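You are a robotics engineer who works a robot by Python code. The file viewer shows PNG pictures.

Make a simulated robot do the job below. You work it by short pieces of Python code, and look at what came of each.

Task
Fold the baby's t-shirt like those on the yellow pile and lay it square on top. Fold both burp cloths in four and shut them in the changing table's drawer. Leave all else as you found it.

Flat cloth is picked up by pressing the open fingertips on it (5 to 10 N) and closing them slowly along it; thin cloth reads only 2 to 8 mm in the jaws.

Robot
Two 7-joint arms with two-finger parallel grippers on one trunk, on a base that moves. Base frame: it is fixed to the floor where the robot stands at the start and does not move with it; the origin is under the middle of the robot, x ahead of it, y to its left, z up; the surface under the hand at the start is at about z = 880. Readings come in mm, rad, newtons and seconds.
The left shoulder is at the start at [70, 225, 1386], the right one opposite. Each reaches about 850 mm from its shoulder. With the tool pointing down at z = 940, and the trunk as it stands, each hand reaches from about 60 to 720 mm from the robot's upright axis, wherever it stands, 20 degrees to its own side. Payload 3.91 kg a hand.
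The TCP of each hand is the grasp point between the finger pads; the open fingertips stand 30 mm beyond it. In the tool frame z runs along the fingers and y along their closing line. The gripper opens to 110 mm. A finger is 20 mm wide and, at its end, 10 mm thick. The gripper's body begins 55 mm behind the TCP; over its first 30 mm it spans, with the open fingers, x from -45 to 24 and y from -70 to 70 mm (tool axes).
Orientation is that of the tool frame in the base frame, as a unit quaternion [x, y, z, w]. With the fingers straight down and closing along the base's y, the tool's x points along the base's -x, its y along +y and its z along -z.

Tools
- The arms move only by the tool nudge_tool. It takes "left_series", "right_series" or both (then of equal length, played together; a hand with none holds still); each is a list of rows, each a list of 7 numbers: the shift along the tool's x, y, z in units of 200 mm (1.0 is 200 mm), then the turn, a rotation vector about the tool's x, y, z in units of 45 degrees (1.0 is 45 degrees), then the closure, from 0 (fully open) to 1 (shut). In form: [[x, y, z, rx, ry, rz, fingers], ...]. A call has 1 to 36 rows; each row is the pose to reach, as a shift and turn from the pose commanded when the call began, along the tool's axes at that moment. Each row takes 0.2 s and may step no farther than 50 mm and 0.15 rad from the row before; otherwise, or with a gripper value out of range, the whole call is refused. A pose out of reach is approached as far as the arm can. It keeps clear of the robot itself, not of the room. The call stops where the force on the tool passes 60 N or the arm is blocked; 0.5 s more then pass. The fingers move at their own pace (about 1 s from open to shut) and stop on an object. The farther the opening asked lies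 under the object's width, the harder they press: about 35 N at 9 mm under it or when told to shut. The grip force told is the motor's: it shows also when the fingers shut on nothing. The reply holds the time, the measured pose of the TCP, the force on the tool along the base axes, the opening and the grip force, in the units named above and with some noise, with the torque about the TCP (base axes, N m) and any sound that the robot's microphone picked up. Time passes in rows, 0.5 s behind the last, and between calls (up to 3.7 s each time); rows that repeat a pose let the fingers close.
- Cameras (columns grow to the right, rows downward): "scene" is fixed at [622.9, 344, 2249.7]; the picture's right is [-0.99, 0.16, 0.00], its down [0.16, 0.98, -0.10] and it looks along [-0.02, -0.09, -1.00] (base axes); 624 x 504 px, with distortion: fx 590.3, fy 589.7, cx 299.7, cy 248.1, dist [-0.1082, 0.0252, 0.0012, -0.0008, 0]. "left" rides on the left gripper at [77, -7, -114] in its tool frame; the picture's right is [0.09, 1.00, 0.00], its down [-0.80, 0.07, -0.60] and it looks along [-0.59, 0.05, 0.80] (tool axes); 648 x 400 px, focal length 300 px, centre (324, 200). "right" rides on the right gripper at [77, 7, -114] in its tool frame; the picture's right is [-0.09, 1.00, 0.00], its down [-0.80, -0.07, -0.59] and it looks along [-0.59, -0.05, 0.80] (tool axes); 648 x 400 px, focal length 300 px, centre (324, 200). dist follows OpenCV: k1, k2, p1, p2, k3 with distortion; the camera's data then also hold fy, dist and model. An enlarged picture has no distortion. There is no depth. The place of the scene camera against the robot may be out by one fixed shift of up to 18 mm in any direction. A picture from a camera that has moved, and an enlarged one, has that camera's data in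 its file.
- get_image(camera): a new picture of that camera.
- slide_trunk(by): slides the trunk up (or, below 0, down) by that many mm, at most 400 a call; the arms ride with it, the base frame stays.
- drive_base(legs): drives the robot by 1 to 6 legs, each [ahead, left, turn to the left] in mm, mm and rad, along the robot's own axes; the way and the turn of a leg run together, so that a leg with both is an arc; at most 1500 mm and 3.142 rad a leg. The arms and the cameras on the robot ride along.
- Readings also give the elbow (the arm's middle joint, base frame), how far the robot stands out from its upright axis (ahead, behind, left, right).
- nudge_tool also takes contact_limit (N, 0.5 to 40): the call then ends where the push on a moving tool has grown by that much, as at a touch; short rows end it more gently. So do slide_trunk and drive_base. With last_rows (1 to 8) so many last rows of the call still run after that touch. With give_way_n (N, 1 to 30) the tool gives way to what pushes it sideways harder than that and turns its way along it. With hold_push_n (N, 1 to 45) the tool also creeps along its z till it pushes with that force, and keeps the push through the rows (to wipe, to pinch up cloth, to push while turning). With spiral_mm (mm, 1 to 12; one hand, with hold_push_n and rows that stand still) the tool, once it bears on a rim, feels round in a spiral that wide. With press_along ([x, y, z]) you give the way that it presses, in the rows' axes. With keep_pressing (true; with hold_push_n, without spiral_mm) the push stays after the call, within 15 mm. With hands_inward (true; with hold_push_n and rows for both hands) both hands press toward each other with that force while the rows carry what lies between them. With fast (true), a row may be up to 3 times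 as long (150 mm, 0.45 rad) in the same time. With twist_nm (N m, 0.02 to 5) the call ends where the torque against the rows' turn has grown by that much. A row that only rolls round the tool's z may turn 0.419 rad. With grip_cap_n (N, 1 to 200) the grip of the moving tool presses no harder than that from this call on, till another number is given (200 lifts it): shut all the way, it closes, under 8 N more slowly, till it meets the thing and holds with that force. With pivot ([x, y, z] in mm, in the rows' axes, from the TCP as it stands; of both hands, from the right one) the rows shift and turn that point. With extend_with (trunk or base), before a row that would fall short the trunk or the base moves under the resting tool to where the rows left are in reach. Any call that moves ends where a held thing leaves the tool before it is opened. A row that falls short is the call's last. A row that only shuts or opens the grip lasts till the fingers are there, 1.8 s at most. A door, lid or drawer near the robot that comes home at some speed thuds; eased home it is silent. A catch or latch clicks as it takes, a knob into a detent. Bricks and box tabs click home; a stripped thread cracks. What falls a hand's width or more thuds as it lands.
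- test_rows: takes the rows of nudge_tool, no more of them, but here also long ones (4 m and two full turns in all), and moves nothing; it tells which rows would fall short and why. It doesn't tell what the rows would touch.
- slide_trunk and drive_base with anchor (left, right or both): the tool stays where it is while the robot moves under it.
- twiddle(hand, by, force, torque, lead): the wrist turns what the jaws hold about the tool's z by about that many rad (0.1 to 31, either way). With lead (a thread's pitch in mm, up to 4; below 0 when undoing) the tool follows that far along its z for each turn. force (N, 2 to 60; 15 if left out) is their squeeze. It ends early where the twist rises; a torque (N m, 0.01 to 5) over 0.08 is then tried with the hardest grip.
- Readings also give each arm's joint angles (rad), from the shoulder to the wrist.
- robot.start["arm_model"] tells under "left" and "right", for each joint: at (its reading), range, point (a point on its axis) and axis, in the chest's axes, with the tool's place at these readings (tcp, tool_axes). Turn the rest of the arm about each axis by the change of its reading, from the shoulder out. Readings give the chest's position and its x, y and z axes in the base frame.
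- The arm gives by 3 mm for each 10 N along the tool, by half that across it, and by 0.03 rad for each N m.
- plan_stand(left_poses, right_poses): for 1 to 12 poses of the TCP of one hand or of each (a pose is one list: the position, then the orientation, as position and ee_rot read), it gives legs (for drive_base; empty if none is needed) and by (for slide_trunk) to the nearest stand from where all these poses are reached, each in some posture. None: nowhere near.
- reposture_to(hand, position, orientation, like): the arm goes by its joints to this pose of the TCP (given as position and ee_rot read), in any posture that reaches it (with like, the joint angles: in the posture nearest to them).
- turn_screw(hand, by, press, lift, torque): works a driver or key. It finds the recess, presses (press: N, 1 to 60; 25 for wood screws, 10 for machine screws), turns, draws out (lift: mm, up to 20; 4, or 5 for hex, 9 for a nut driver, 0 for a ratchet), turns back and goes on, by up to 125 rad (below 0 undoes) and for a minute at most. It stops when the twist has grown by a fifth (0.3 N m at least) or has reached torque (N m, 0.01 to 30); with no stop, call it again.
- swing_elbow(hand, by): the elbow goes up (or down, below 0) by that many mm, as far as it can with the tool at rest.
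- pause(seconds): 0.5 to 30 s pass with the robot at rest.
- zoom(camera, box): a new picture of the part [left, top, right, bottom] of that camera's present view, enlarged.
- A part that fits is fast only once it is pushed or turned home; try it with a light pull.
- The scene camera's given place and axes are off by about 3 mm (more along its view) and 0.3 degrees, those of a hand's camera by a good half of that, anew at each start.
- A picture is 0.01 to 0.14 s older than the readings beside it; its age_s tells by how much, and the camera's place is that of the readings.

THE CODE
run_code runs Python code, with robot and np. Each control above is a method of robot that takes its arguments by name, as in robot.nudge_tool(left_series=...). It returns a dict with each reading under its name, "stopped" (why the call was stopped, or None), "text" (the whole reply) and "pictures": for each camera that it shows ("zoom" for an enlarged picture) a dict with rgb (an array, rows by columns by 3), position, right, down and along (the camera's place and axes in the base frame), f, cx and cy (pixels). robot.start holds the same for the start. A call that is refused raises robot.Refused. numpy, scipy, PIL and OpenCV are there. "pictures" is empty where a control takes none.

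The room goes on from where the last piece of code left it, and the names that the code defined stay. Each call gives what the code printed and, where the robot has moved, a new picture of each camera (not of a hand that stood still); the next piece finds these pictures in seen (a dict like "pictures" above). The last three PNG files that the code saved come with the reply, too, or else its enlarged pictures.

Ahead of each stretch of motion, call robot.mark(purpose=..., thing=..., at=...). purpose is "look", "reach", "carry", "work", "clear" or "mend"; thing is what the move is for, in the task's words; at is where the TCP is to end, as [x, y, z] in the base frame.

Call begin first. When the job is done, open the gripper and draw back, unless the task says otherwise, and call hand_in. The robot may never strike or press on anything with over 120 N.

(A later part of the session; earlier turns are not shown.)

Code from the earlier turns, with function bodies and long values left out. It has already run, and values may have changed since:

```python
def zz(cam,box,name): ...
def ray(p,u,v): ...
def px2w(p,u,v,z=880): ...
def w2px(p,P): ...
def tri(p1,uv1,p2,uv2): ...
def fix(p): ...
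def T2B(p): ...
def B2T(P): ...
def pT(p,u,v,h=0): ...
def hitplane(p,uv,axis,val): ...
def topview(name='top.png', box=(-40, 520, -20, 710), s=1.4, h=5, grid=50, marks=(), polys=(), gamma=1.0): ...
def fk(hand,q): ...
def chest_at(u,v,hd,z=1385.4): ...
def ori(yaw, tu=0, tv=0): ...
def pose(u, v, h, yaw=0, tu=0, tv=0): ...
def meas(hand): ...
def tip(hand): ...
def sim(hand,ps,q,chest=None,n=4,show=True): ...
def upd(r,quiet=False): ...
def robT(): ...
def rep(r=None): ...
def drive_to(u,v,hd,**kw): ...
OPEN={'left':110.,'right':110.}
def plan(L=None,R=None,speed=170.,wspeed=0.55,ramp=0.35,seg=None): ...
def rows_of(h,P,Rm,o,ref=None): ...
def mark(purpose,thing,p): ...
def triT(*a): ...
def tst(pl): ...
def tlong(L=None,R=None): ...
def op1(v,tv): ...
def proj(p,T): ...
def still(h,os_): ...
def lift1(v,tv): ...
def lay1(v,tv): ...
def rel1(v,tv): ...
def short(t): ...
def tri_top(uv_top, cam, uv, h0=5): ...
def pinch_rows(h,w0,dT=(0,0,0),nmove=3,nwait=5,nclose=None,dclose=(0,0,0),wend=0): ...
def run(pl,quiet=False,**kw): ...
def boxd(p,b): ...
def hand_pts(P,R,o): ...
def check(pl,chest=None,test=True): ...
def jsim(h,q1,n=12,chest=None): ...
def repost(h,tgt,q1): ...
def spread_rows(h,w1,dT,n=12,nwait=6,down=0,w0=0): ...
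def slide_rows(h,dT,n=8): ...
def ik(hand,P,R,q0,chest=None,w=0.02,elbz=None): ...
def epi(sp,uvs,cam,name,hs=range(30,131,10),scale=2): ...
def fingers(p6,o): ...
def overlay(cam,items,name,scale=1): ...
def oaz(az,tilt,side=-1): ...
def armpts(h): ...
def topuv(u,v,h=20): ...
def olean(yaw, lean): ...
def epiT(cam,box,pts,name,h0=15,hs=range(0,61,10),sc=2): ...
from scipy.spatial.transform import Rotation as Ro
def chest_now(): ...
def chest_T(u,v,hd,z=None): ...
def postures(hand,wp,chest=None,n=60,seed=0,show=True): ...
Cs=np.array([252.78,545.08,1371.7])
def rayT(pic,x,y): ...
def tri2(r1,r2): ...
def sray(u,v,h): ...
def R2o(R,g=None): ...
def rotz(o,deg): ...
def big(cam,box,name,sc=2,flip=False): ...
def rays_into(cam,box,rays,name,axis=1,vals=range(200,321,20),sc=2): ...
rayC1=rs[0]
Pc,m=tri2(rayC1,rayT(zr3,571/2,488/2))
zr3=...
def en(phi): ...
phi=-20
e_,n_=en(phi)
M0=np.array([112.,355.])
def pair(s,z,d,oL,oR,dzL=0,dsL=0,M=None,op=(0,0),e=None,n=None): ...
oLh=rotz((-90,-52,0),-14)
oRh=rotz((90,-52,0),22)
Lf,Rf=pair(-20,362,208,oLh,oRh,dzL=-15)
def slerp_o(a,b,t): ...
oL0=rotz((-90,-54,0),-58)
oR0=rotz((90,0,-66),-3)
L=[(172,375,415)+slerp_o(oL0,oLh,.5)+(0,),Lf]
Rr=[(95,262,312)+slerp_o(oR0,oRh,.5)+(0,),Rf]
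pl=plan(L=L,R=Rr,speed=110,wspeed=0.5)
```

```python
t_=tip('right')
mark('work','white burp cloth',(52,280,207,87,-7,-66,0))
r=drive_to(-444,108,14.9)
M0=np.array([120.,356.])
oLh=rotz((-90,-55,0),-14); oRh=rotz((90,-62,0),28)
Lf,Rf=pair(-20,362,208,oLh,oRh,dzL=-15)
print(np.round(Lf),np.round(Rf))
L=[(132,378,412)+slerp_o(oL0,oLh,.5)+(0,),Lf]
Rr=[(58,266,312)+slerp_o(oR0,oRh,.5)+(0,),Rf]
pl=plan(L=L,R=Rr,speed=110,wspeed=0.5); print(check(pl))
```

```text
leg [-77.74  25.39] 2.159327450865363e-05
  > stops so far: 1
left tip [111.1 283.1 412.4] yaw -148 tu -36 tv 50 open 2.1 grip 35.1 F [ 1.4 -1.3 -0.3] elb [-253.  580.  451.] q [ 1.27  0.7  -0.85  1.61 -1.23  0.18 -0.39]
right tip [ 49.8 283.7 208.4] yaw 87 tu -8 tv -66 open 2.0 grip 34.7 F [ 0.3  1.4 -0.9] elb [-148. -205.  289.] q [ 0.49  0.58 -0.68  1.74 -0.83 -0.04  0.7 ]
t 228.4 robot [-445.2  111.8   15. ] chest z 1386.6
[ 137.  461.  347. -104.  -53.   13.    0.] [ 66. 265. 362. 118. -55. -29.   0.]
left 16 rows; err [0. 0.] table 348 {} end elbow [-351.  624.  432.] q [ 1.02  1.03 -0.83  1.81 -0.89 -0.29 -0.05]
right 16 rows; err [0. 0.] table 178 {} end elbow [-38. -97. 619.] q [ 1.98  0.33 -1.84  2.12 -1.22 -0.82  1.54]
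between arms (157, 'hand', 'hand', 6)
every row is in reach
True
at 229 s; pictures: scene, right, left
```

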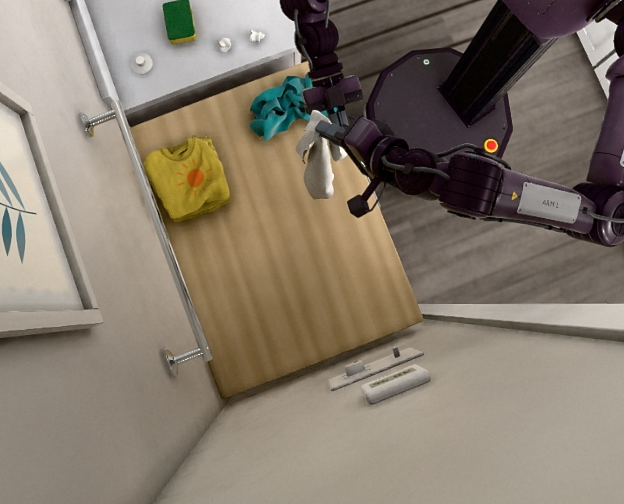

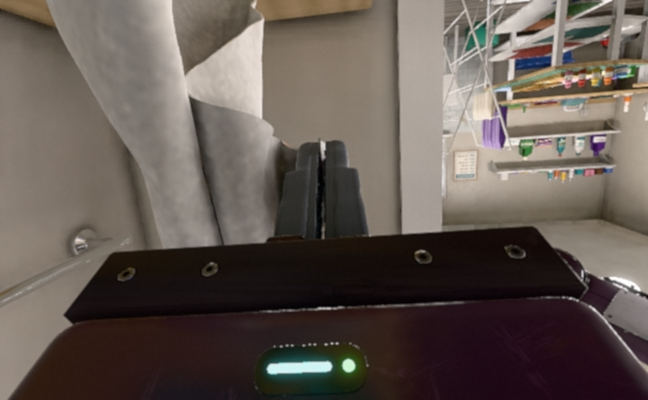

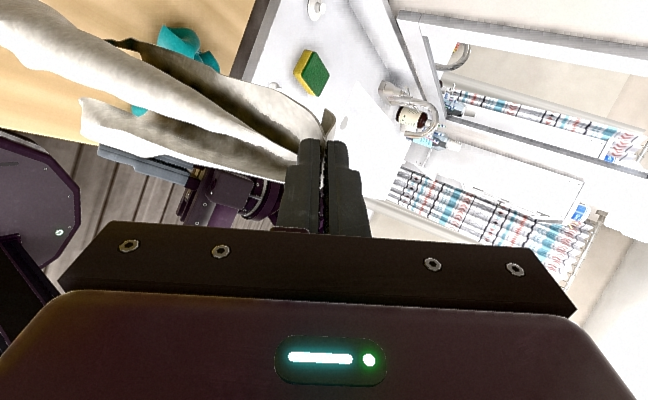

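```python
def oat(az,tilt,roll): return rotz((roll,-tilt,0),az)
for az,tl in ((28,68),(35,68),(35,62)):
    oRh=oat(az,tl,90)
    Lf,Rf=pair(-20,362,208,oLh,oRh,dzL=-15)
    L=[(132,378,412)+slerp_o(oL0,oLh,.5)+(0,),Lf]
    Rr=[(58,266,312)+oat(62,69,45)+(0,),Rf]
    pl=plan(L=L,R=Rr,speed=110,wspeed=0.5); print(az,tl,check(pl))
```

```text
left 17 rows; err [0. 0.] table 348 {} end elbow [-351.  624.  432.] q [ 1.02  1.03 -0.83  1.81 -0.89 -0.29 -0.05]
right 17 rows; err [0. 0.] table 176 {} end elbow [ -67. -169.  363.] q [ 0.96  0.55 -1.13  2.2  -0.55 -1.39  0.1 ]
between arms (175, 'hand', 'hand', 4)
every row is in reach
28 68 True
left 17 rows; err [0. 0.] table 348 {} end elbow [-351.  624.  432.] q [ 1.02  1.03 -0.83  1.81 -0.89 -0.29 -0.05]
right 17 rows; err [0. 0.] table 176 {} end elbow [ -79. -194.  358.] q [ 0.9   0.63 -1.07  2.23 -0.48 -1.22 -0.05]
between arms (175, 'hand', 'hand', 4)
every row is in reach
35 68 True
left 17 rows; err [0. 0.] table 348 {} end elbow [-351.  624.  432.] q [ 1.02  1.03 -0.83  1.81 -0.89 -0.29 -0.05]
right 17 rows; err [0. 0.] table 176 {} end elbow [ -90. -128.  315.] q [ 0.77  0.37 -0.74  2.15 -1.22 -1.27  0.31]
between arms (175, 'hand', 'hand', 4)
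every row is in reach
35 62 True
at 234 s; pictures: scene
```

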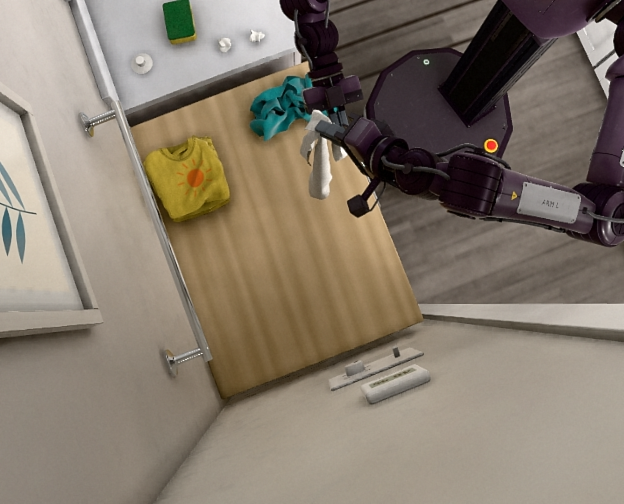

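```python
phi=10; e_,n_=en(phi); M0=np.array([76.,328.])
oLh=oat(4,58,-90); oRh=oat(32,64,90)
Lf,Rf=pair(-15,362,208,oLh,oRh,dzL=-15)
print(np.round(Lf),np.round(Rf))
L=[(85,362,408)+slerp_o(oL0,oLh,.5)+(0,),Lf]
Rr=[(62,245,310)+oat(62,68,45)+(0,),Rf]
pl=plan(L=L,R=Rr,speed=110,wspeed=0.5); ok=check(pl)
# look ahead over the whole lay
L2,R2=pair(175,150,208,oat(4,48,-90),oat(22,48,90),dzL=-15)
L3,R3=pair(25,12,208,oat(4,45,-90),oat(18,45,90))
pl2=plan(L=L+[L2,L3],R=Rr+[R2,R3],speed=200,wspeed=0.7); check(pl2,test=False)
print(tlong(L=L+[L2,L3],R=Rr+[R2,R3]))
```

```text
[ 43. 428. 347. -86. -58.  -4.   0.] [ 79. 223. 362. 122. -54. -34.   0.]
left 17 rows; err [0. 0.] table 408 {} end elbow [-393.  635.  440.] q [ 0.92  1.17 -0.82  2.3  -0.97 -0.76  0.46]
right 17 rows; err [0. 0.] table 176 {} end elbow [ -89. -186.  339.] q [ 0.8   0.57 -0.78  2.24 -1.09 -1.2   0.33]
between arms (152, 'hand', 'hand', 15)
every row is in reach
left 27 rows; err [0. 0.] table 53 {} end elbow [-353.  576.  334.] q [ 0.63  0.81 -1.3   1.55 -0.09 -0.6  -0.26]
right 27 rows; err [0. 0.] table 31 {} end elbow [ -96. -142.  311.] q [ 0.79  0.43 -1.56  1.45 -0.02 -0.98 -0.03]
between arms (127, 'hand', 'hand', 25)
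every row is in reach
at 234 s; pictures: scene
```

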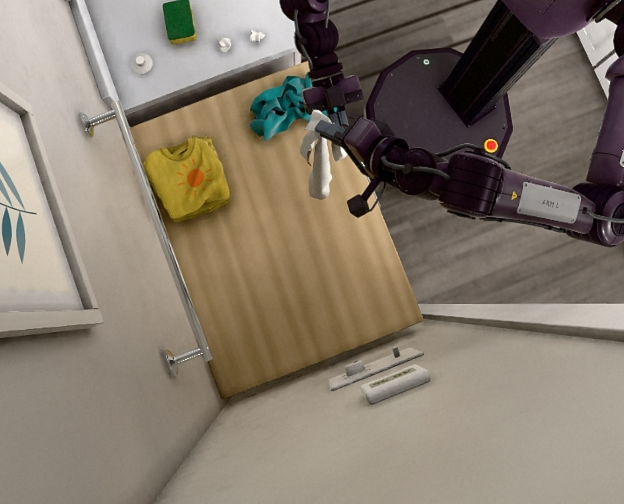

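```python
mark('work','white burp cloth',Rf)
r=run(pl)
topview('t1.png',box=(-60,300,120,560),s=2.6,h=100,grid=50)
```

```text
> left joints allow a turn about the tool's z of: [3.491, -2.967]
  > right joints allow a turn about the tool's z of: [5.236, -4.712]
  > stops so far: 1
left tip [ 45.5 427.8 345.7] yaw -86 tu -58 tv -6 open 2.1 grip 34.7 F [ 0.3 -1.8 -0.3] elb [-392.  633.  434.] q [ 0.87  1.16 -0.77  2.31 -0.99 -0.77  0.46]
right tip [ 81.3 223.3 360.4] yaw 122 tu -60 tv -47 open 2.0 grip 35.2 F [ 0.2  1.5 -0.4] elb [ -89. -188.  340.] q [ 0.81  0.58 -0.78  2.25 -1.1  -1.21  0.35]
t 238.4 robot [-444.8  111.8   15. ] chest z 1386.6
at 239 s; pictures: scene, right, left, t1.png
```

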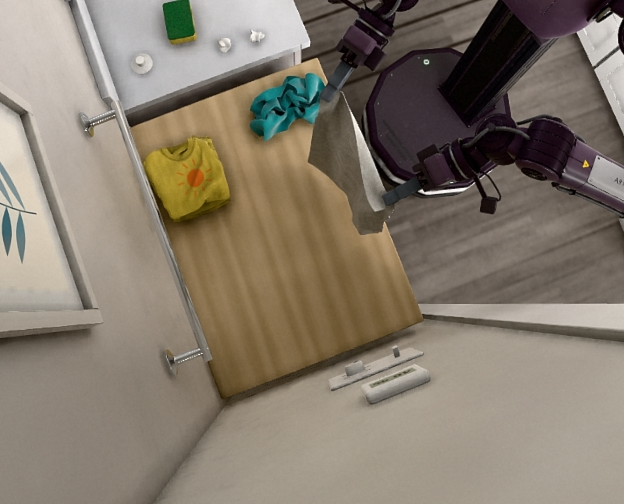

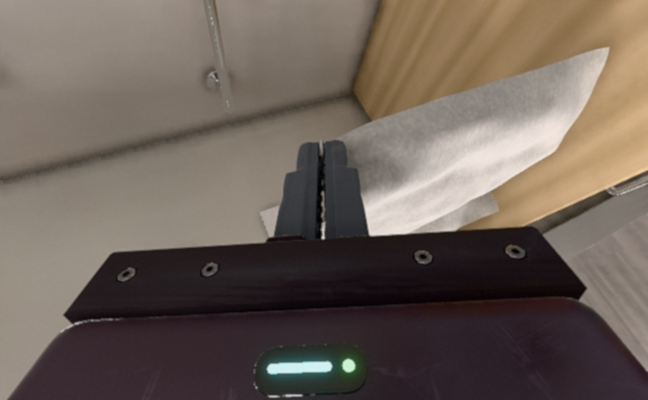

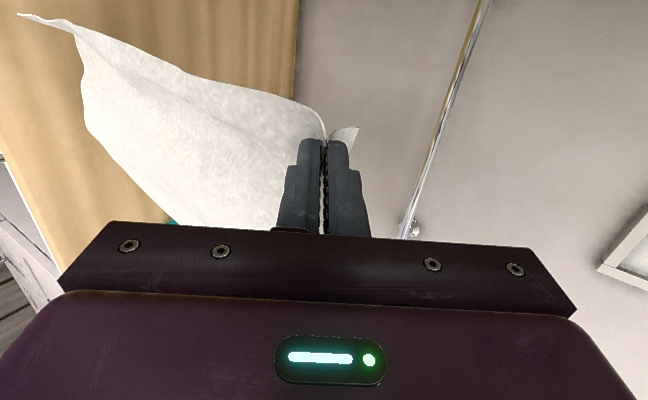

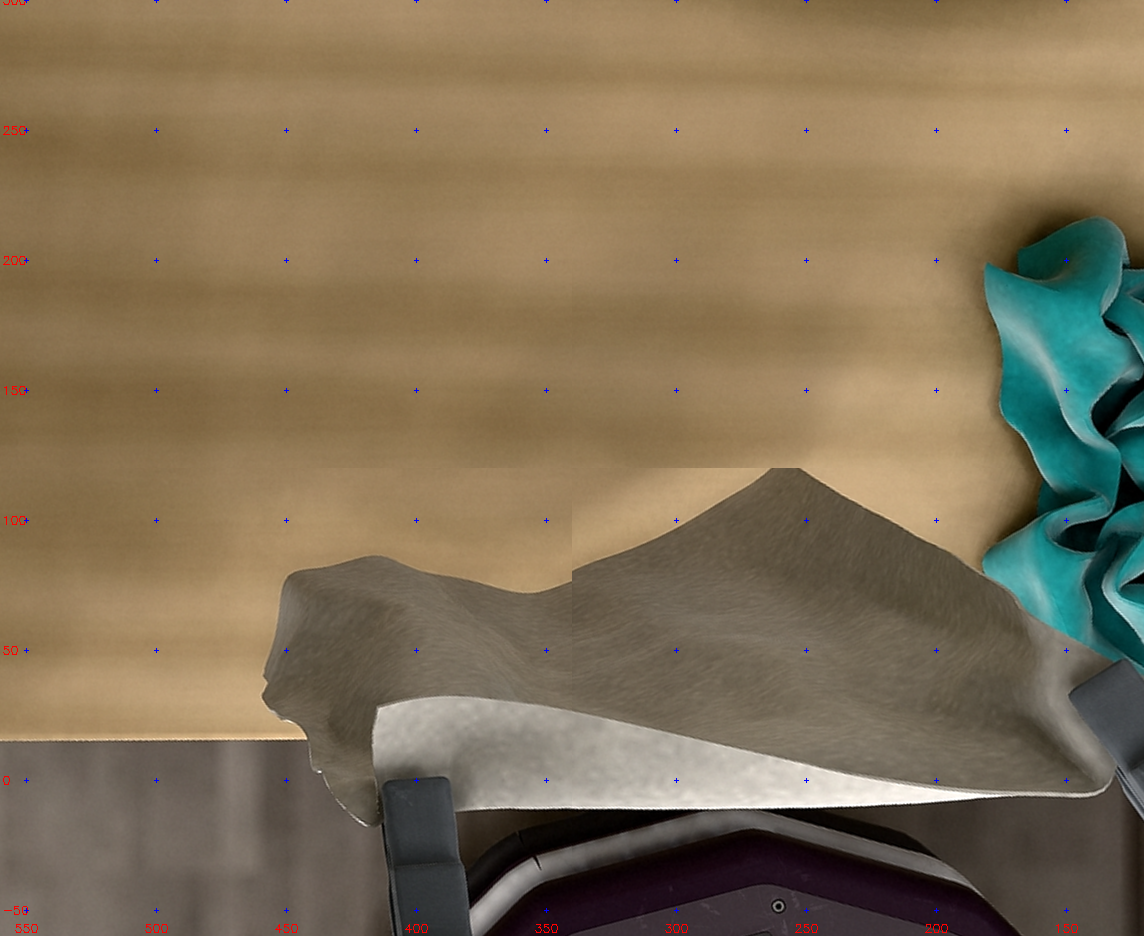

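```python
topview('t1.png',box=(-60,170,80,500),s=3,h=30,grid=50)
zr=big('right',[330,20,648,230],'r.png')
zl=big('left',[0,0,340,210],'l.png')
```

```text
at 242 s; pictures: t1.png, r.png, l.png
```

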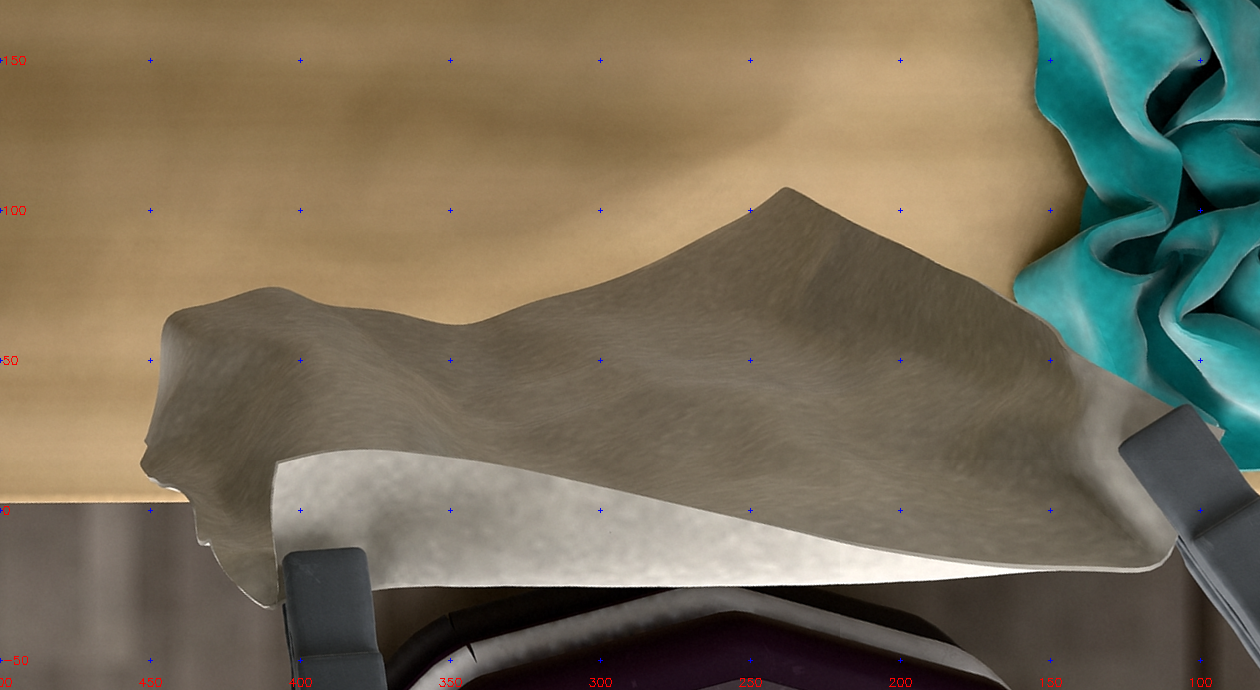

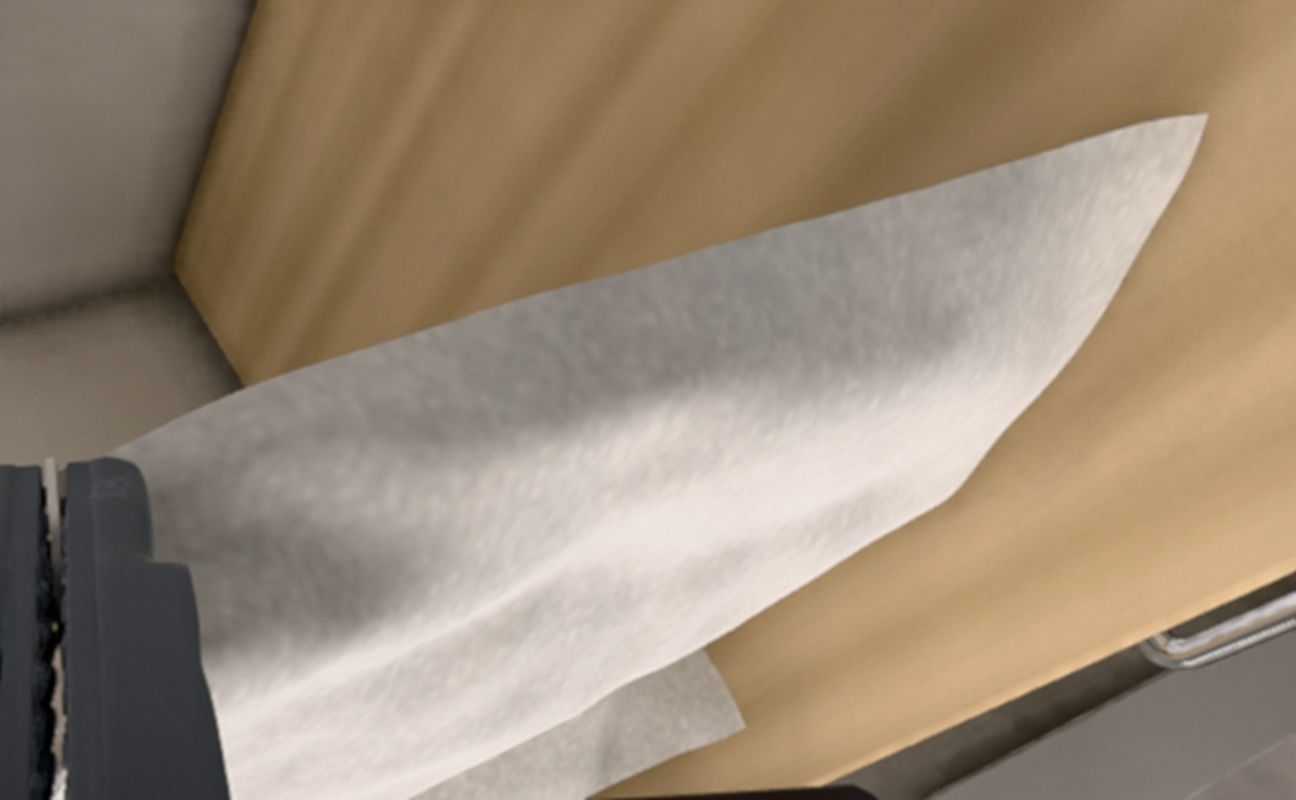

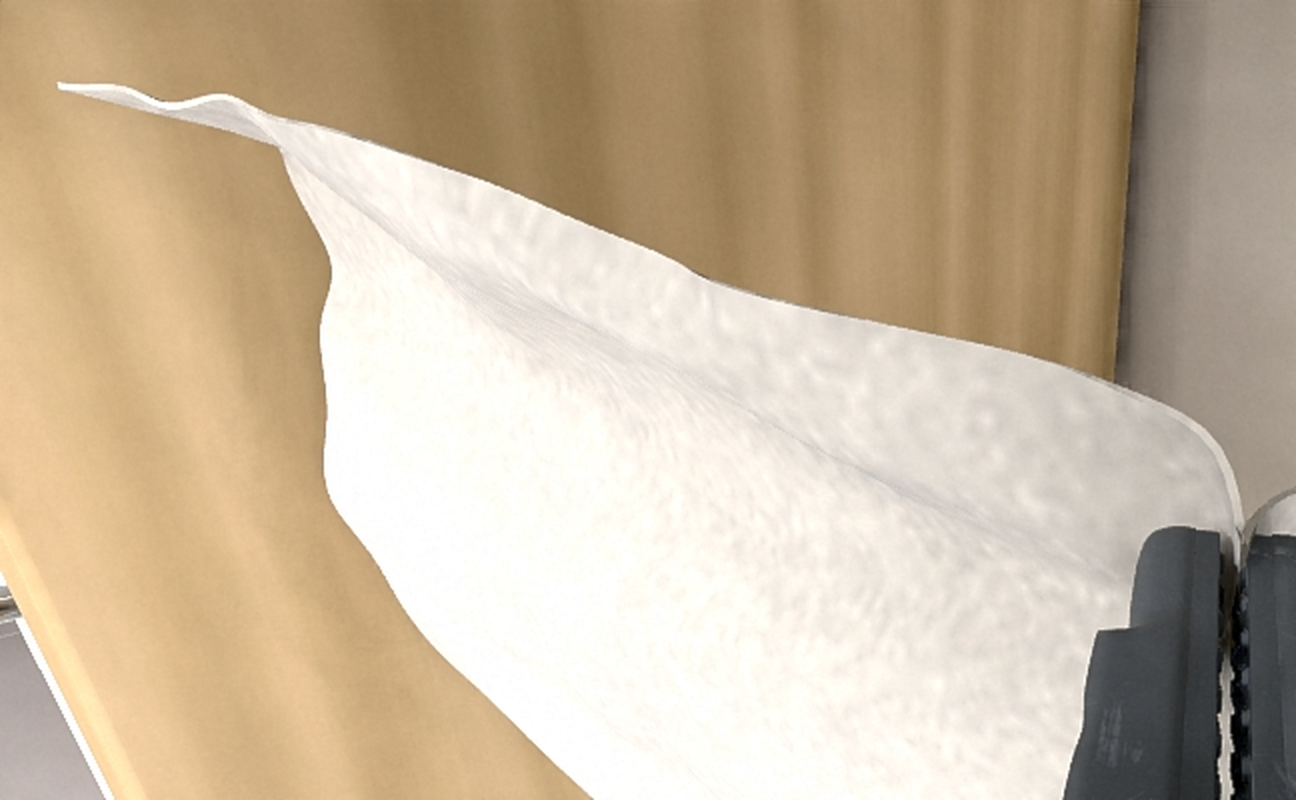

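```python
print('D',tri2(rayT(zr,1208/2,114/2),sray(108,238,30)))
print('B',tri2(rayT(zr,745/2,727/2),rayT(zl,58/2,86/2)))
print('B',tri2(sray(22,452,30),rayT(zl,58/2,86/2)))
print('B',tri2(sray(22,452,30),rayT(zr,745/2,727/2)))
print('mid',tri2(sray(62,347,30),rayT(zr,952/2,497/2)))
print('A flap',[np.round(sray(16,408,30)[0]+sray(16,408,30)[1]*(h-Cs[2])/sray(16,408,30)[1][2]) for h in (345,)])
print([ (x*1).round(0) for x in [Cs+(np.array([u,v,30])-Cs)*(Cs[2]-h)/(Cs[2]-30) for u,v,h in [(27,92,362),(-20,115,362),(-14,392,346),(-25,378,350)]]])
```

```text
D (array([105.15, 238.76,  27.05]), np.float64(5.825466266539723))
B (array([ 26.92, 450.2 ,  49.96]), np.float64(0.6307870530273196))
B (array([ 25.77, 452.07,  53.07]), np.float64(3.0796599480008067))
B (array([ 26.21, 453.  ,  47.69]), np.float64(2.3449171722811353))
mid (array([ 60.49, 347.23,  28.71]), np.float64(2.777561262641688))
A flap [array([ 72., 440., 345.])]
[array([ 83., 204., 362.]), array([ 47., 221., 362.]), array([ 49., 428., 346.]), array([ 41., 418., 350.])]
at 242 s; pictures: none, as the robot has not moved
```

```python
M0=np.array([70.,358.])
keys=[(-14,338,214,57,63,31),(18,308,216,55,61,29),(85,250,216,52,56,25),(168,185,216,48,50,21)]
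L=[];Rr=[]
for s,z,d,tl,tr,az in keys:
    a,b=pair(s,z,d,oat(4,tl,-90),oat(az,tr,90),dzL=-24); L.append(a);Rr.append(b)
print(np.round(L[0]),np.round(Rr[0]))
pl=plan(L=L,R=Rr,speed=85,wspeed=0.5)
if check(pl):
    mark('work','white burp cloth',Rr[-1])
    r=run(pl)
    topview('t1.png',box=(-30,330,130,560),s=2.8,h=5,grid=50)
```

```text
[ 38. 461. 314. -86. -57.  -4.   0.] [ 75. 250. 338. 121. -54. -32.   0.]
left 19 rows; err [0. 0.] table 175 {} end elbow [-283.  566.  367.] q [ 0.91  0.68 -1.02  1.31 -0.55 -0.53 -0.23]
right 19 rows; err [0. 0.] table 195 {} end elbow [-43. -99. 380.] q [ 1.1   0.33 -1.3   1.28 -0.52 -0.88  0.1 ]
between arms (141, 'hand', 'hand', 18)
every row is in reach
  > left joints allow a turn about the tool's z of: [3.665, -3.84]
  > right joints allow a turn about the tool's z of: [3.142, -4.363]
  > stops so far: 1
left tip [216.3 495.  161.3] yaw -86 tu -48 tv -5 open 2.1 grip 34.8 F [ 1.8 -1.9  1. ] elb [-289.  569.  367.] q [ 0.9   0.7  -1.01  1.34 -0.54 -0.55 -0.22]
right tip [254.3 282.  185. ] yaw 111 tu -48 tv -24 open 2.0 grip 35.2 F [ 1.2  1.7 -1. ] elb [ -46. -103.  379.] q [ 1.09  0.34 -1.29  1.31 -0.51 -0.88  0.09]
t 246.5 robot [-444.8  111.8   15. ] chest z 1386.3
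at 247 s; pictures: scene, right, left, t1.png
```

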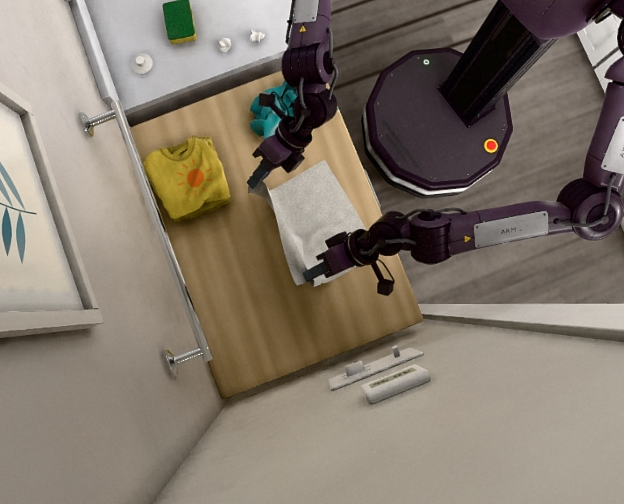

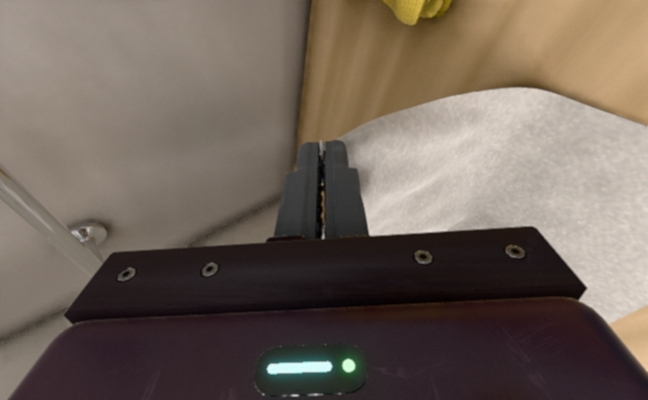

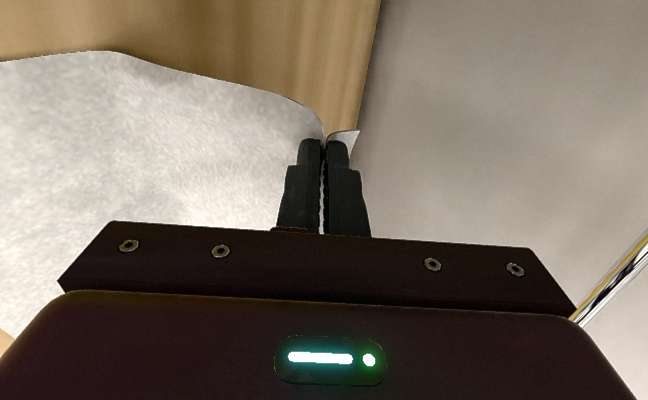

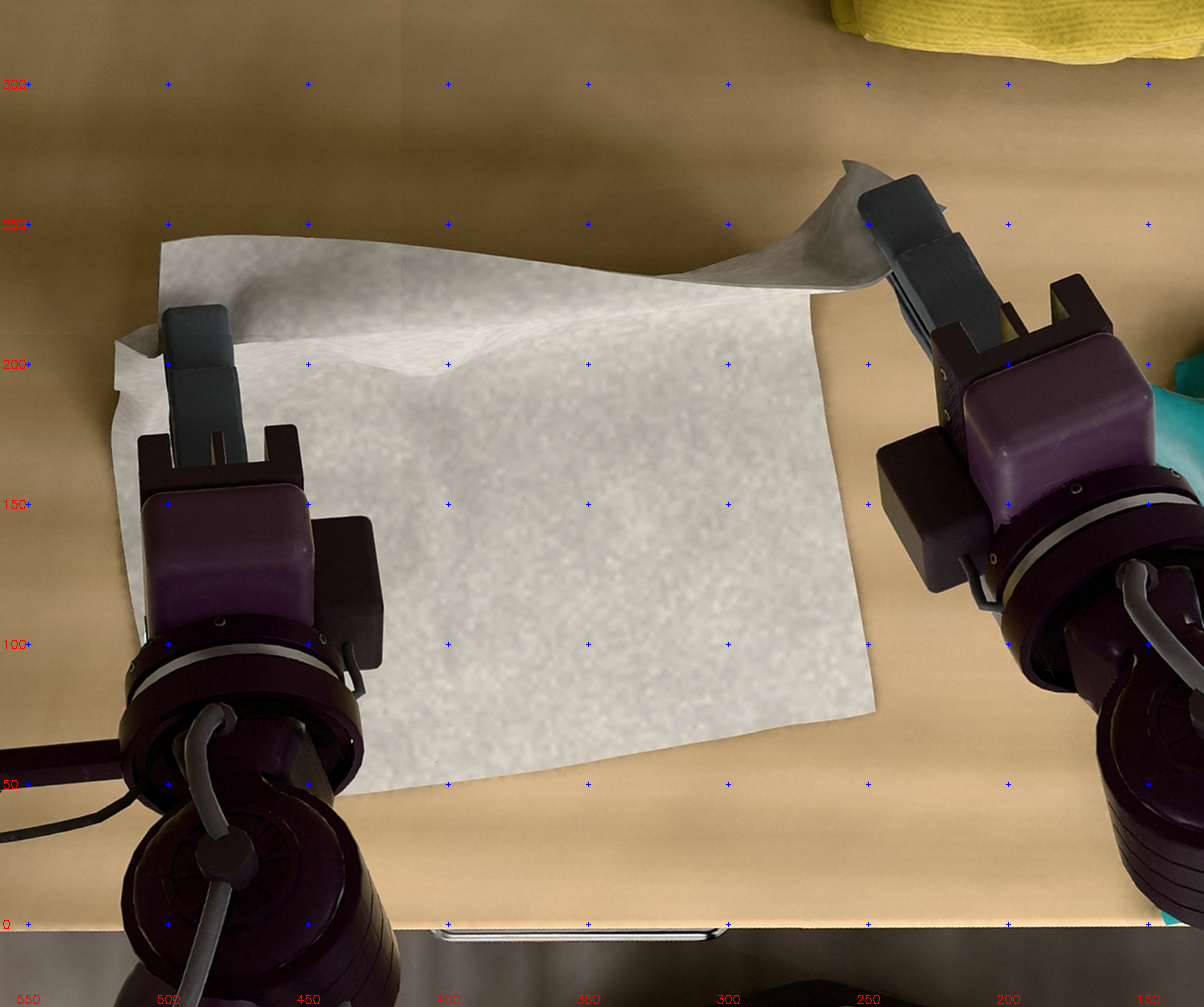

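```python
phi=8.9; e_,n_=en(phi); M0=np.array([56.5,373.])
keys=[(150,158,218,-26,0,48,49,19),(105,118,221,-24,3,47,48,16),(62,72,224,-18,9,46,47,13),(34,35,228,-8,20,45,46,10),(21,15,230,0,26,45,45,9)]
L=[];Rr=[]
for s,z,d,dz,ds,tl,tr,az in keys:
    a,b=pair(s,z,d,oat(6,tl,-90),oat(az,tr,90),dzL=dz,dsL=ds); L.append(a);Rr.append(b)
print(np.round(L[-1]),np.round(Rr[-1]))
pl=plan(L=L,R=Rr,speed=85,wspeed=0.5)
print(check(pl))
```

```text
[ 85. 494.  15. -84. -45.  -5.   0.] [ 95. 263.  15.  99. -44.  -7.   0.]
left 16 rows; err [0. 0.] table 61 {} end elbow [-369.  587.  338.] q [ 0.57  0.87 -1.17  1.51 -0.15 -0.51 -0.28]
right 16 rows; err [0. 0.] table 38 {} end elbow [-82. -90. 316.] q [ 0.87  0.27 -1.65  1.38 -0.17 -1.18  0.3 ]
between arms (124, 'wrist', 'wrist', 13)
every row is in reach
True
at 247 s; pictures: scene
```

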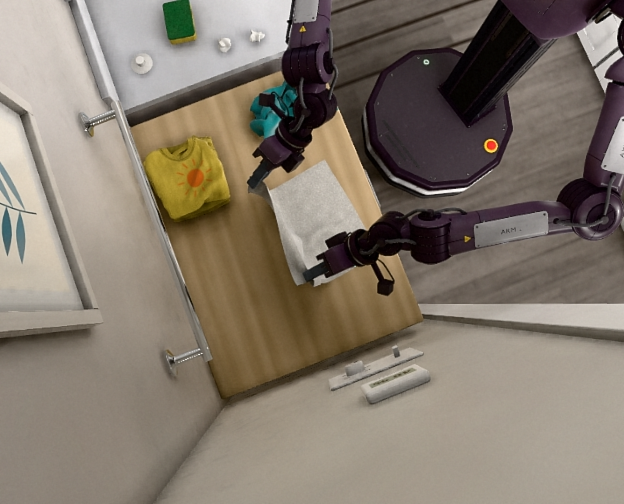

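```python
mark('work','white burp cloth',Rr[-1])
r=run(pl)
topview('t1.png',box=(-30,280,190,560),s=3.2,h=8,grid=50)
```

```text
> left joints allow a turn about the tool's z of: [3.491, -4.363]
  > right joints allow a turn about the tool's z of: [3.491, -4.712]
  > stops so far: 1
left tip [ 84.2 492.8  15.7] yaw -84 tu -44 tv -6 open 2.1 grip 35.5 F [ 0.9 -2.2  2.3] elb [-375.  585.  337.] q [ 0.56  0.87 -1.14  1.52 -0.16 -0.52 -0.29]
right tip [ 94.6 263.1  15.7] yaw 99 tu -45 tv -9 open 2.0 grip 35.0 F [0.8 3.7 0.5] elb [-87. -92. 315.] q [ 0.86  0.27 -1.65  1.39 -0.14 -1.18  0.28]
t 250.3 robot [-444.8  111.8   15. ] chest z 1386.4
at 250 s; pictures: scene, right, left, t1.png
```

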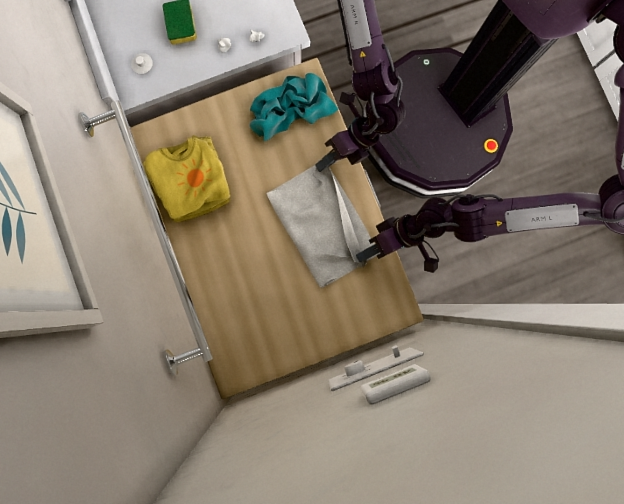

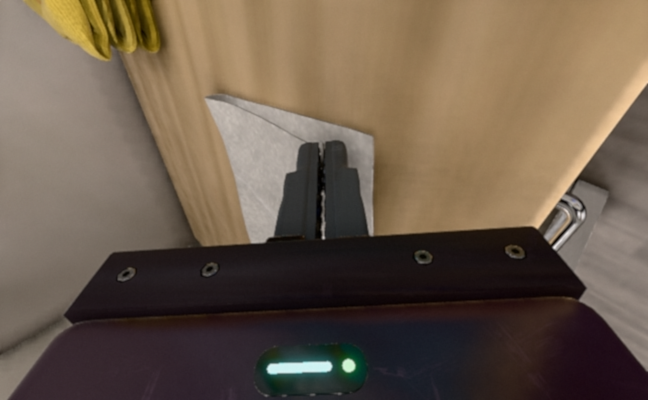

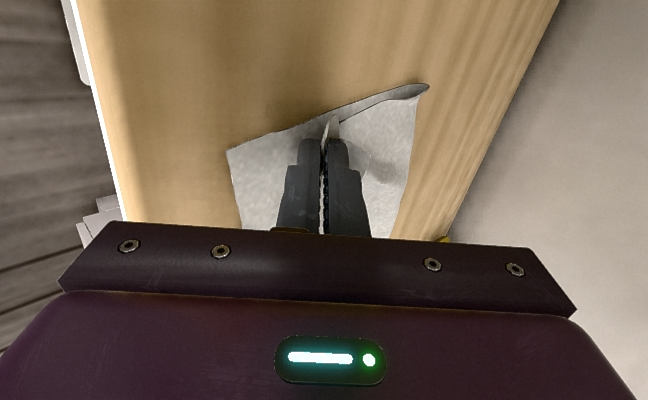

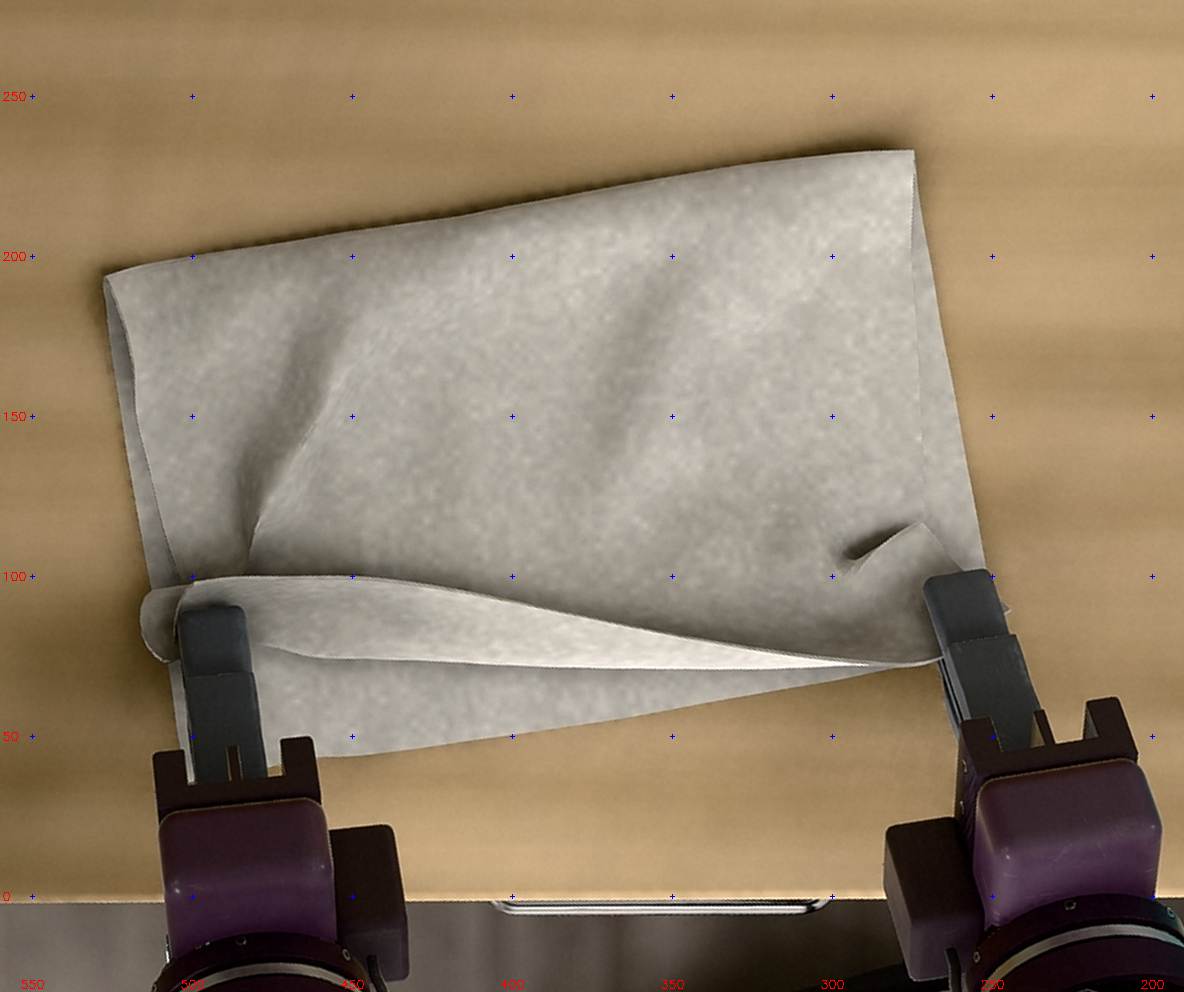

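```python
oL=oat(6,45,-90); oR=oat(9,45,90)
L=[(83,493,18)+oL+(9,),(76,492.5,25)+oL+(15,),(15,484,75)+oat(4,48,-90)+(24,)]
Rr=[(94,263,18)+oR+(9,),(87,262,25)+oR+(15,),(35,250,80)+oat(14,42,95)+(24,)]
pl=plan(L=L,R=Rr,speed=100,seg=[0.6,0.5,0.8])
print([len(v) for v in pl.values()], type(pl['left']))
if check(pl):
    mark('clear','white burp cloth',Rr[-1])
    r=run(pl)
    topview('t1.png',box=(-30,280,190,560),s=3.2,h=5,grid=50)
```

```text
[3, 3] <class 'tuple'>
left 12 rows; err [0. 0.] table 66 {} end elbow [-431.  621.  388.] q [ 0.46  1.15 -1.15  1.89 -0.05 -0.57 -0.27]
right 12 rows; err [0. 0.] table 66 {} end elbow [ -96. -136.  307.] q [ 0.77  0.41 -1.46  1.75 -0.37 -1.34  0.18]
between arms (122, 'wrist', 'wrist', 0)
every row is in reach
  > left joints allow a turn about the tool's z of: [2.967, -4.538]
  > right joints allow a turn about the tool's z of: [4.538, -4.712]
  > stops so far: 1
left tip [ 15.5 484.3  74.5] yaw -86 tu -48 tv -5 open 23.2 grip 0.0 F [-0.6  0.   0.5] elb [-435.  619.  388.] q [ 0.44  1.15 -1.14  1.9  -0.04 -0.57 -0.28]
right tip [ 35.1 249.4  80.5] yaw 108 tu -41 tv -12 open 23.8 grip 0.1 F [ 0.9 -0.7 -1.7] elb [ -97. -138.  312.] q [ 0.78  0.42 -1.47  1.76 -0.4  -1.34  0.22]
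t 253.2 robot [-444.8  111.8   15. ] chest z 1387.6
at 253 s; pictures: scene, right, left, t1.png
```

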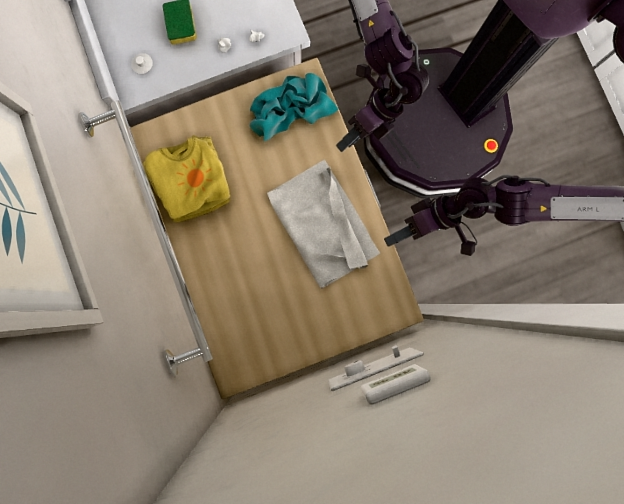

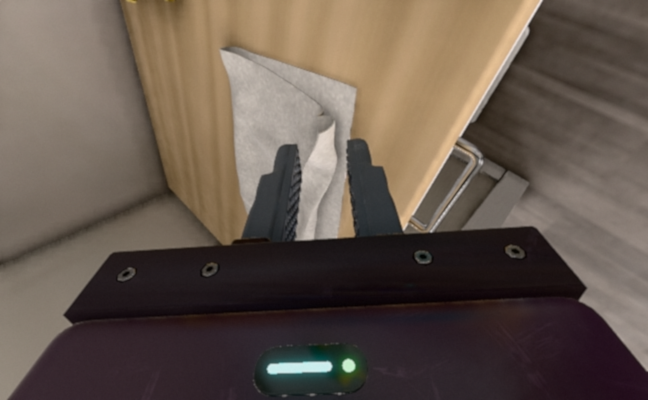

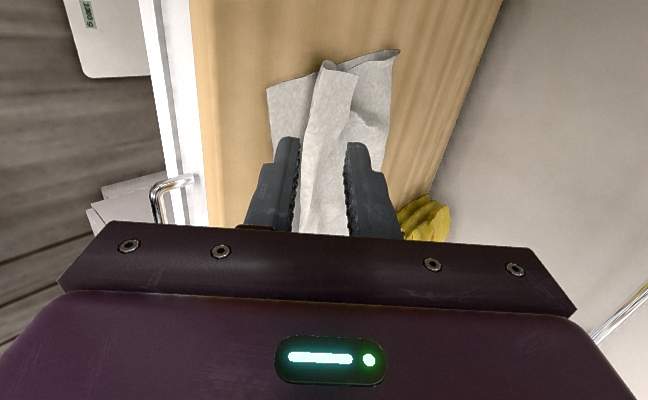

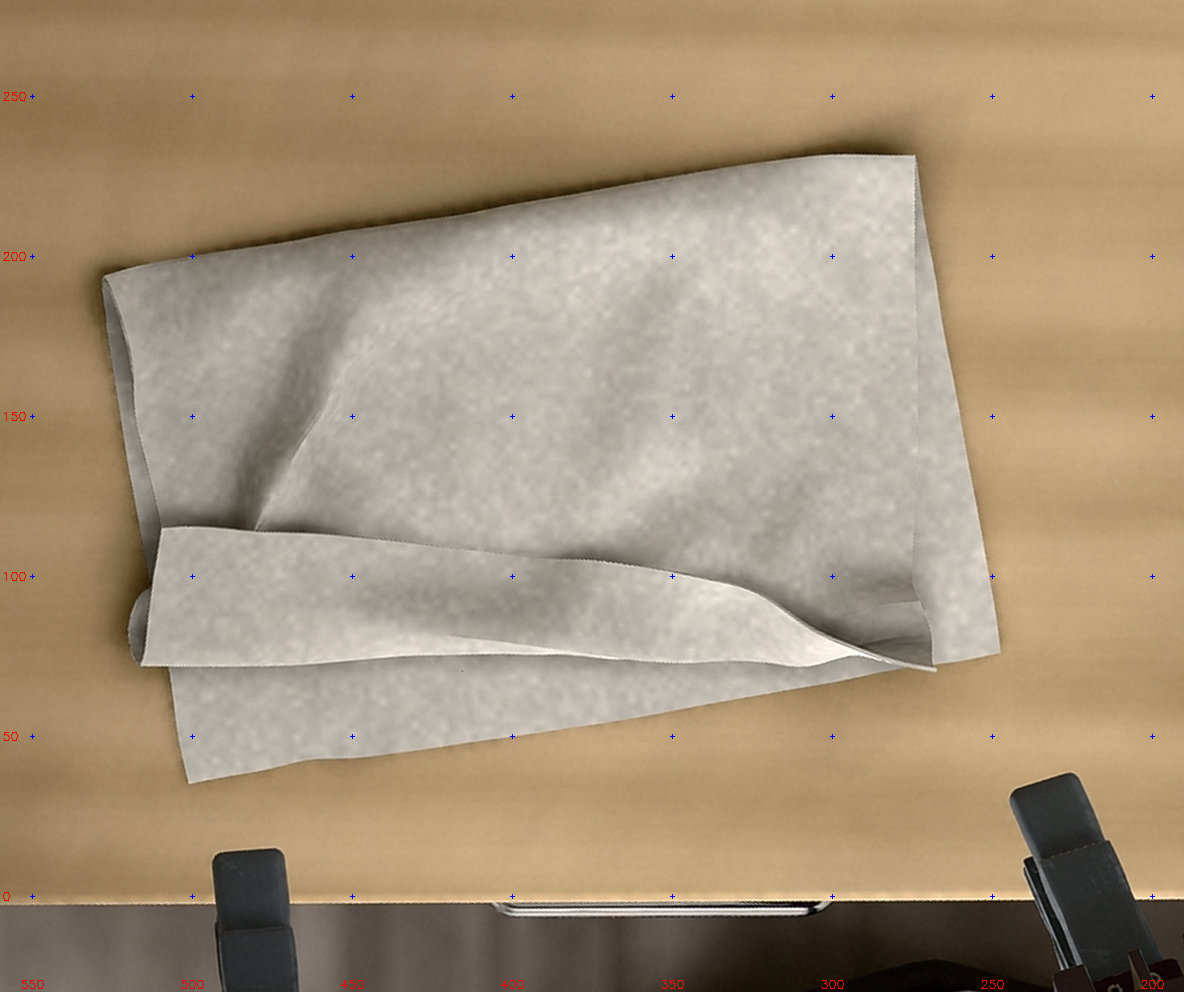

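```python
zl=epiT('left',[250,30,420,160],[(115.5,509.5),(72,516),(115,480),(107,400)],'l.png',h0=5,hs=range(0,31,10))
zr=epiT('right',[260,70,400,190],[(71,268),(92,272),(78,298),(95,322)],'r.png',h0=5,hs=range(0,41,10))
topview('t1.png',box=(25,145,420,540),s=8,h=10,grid=20)
```

```text
at 253 s; pictures: l.png, r.png, t1.png
```

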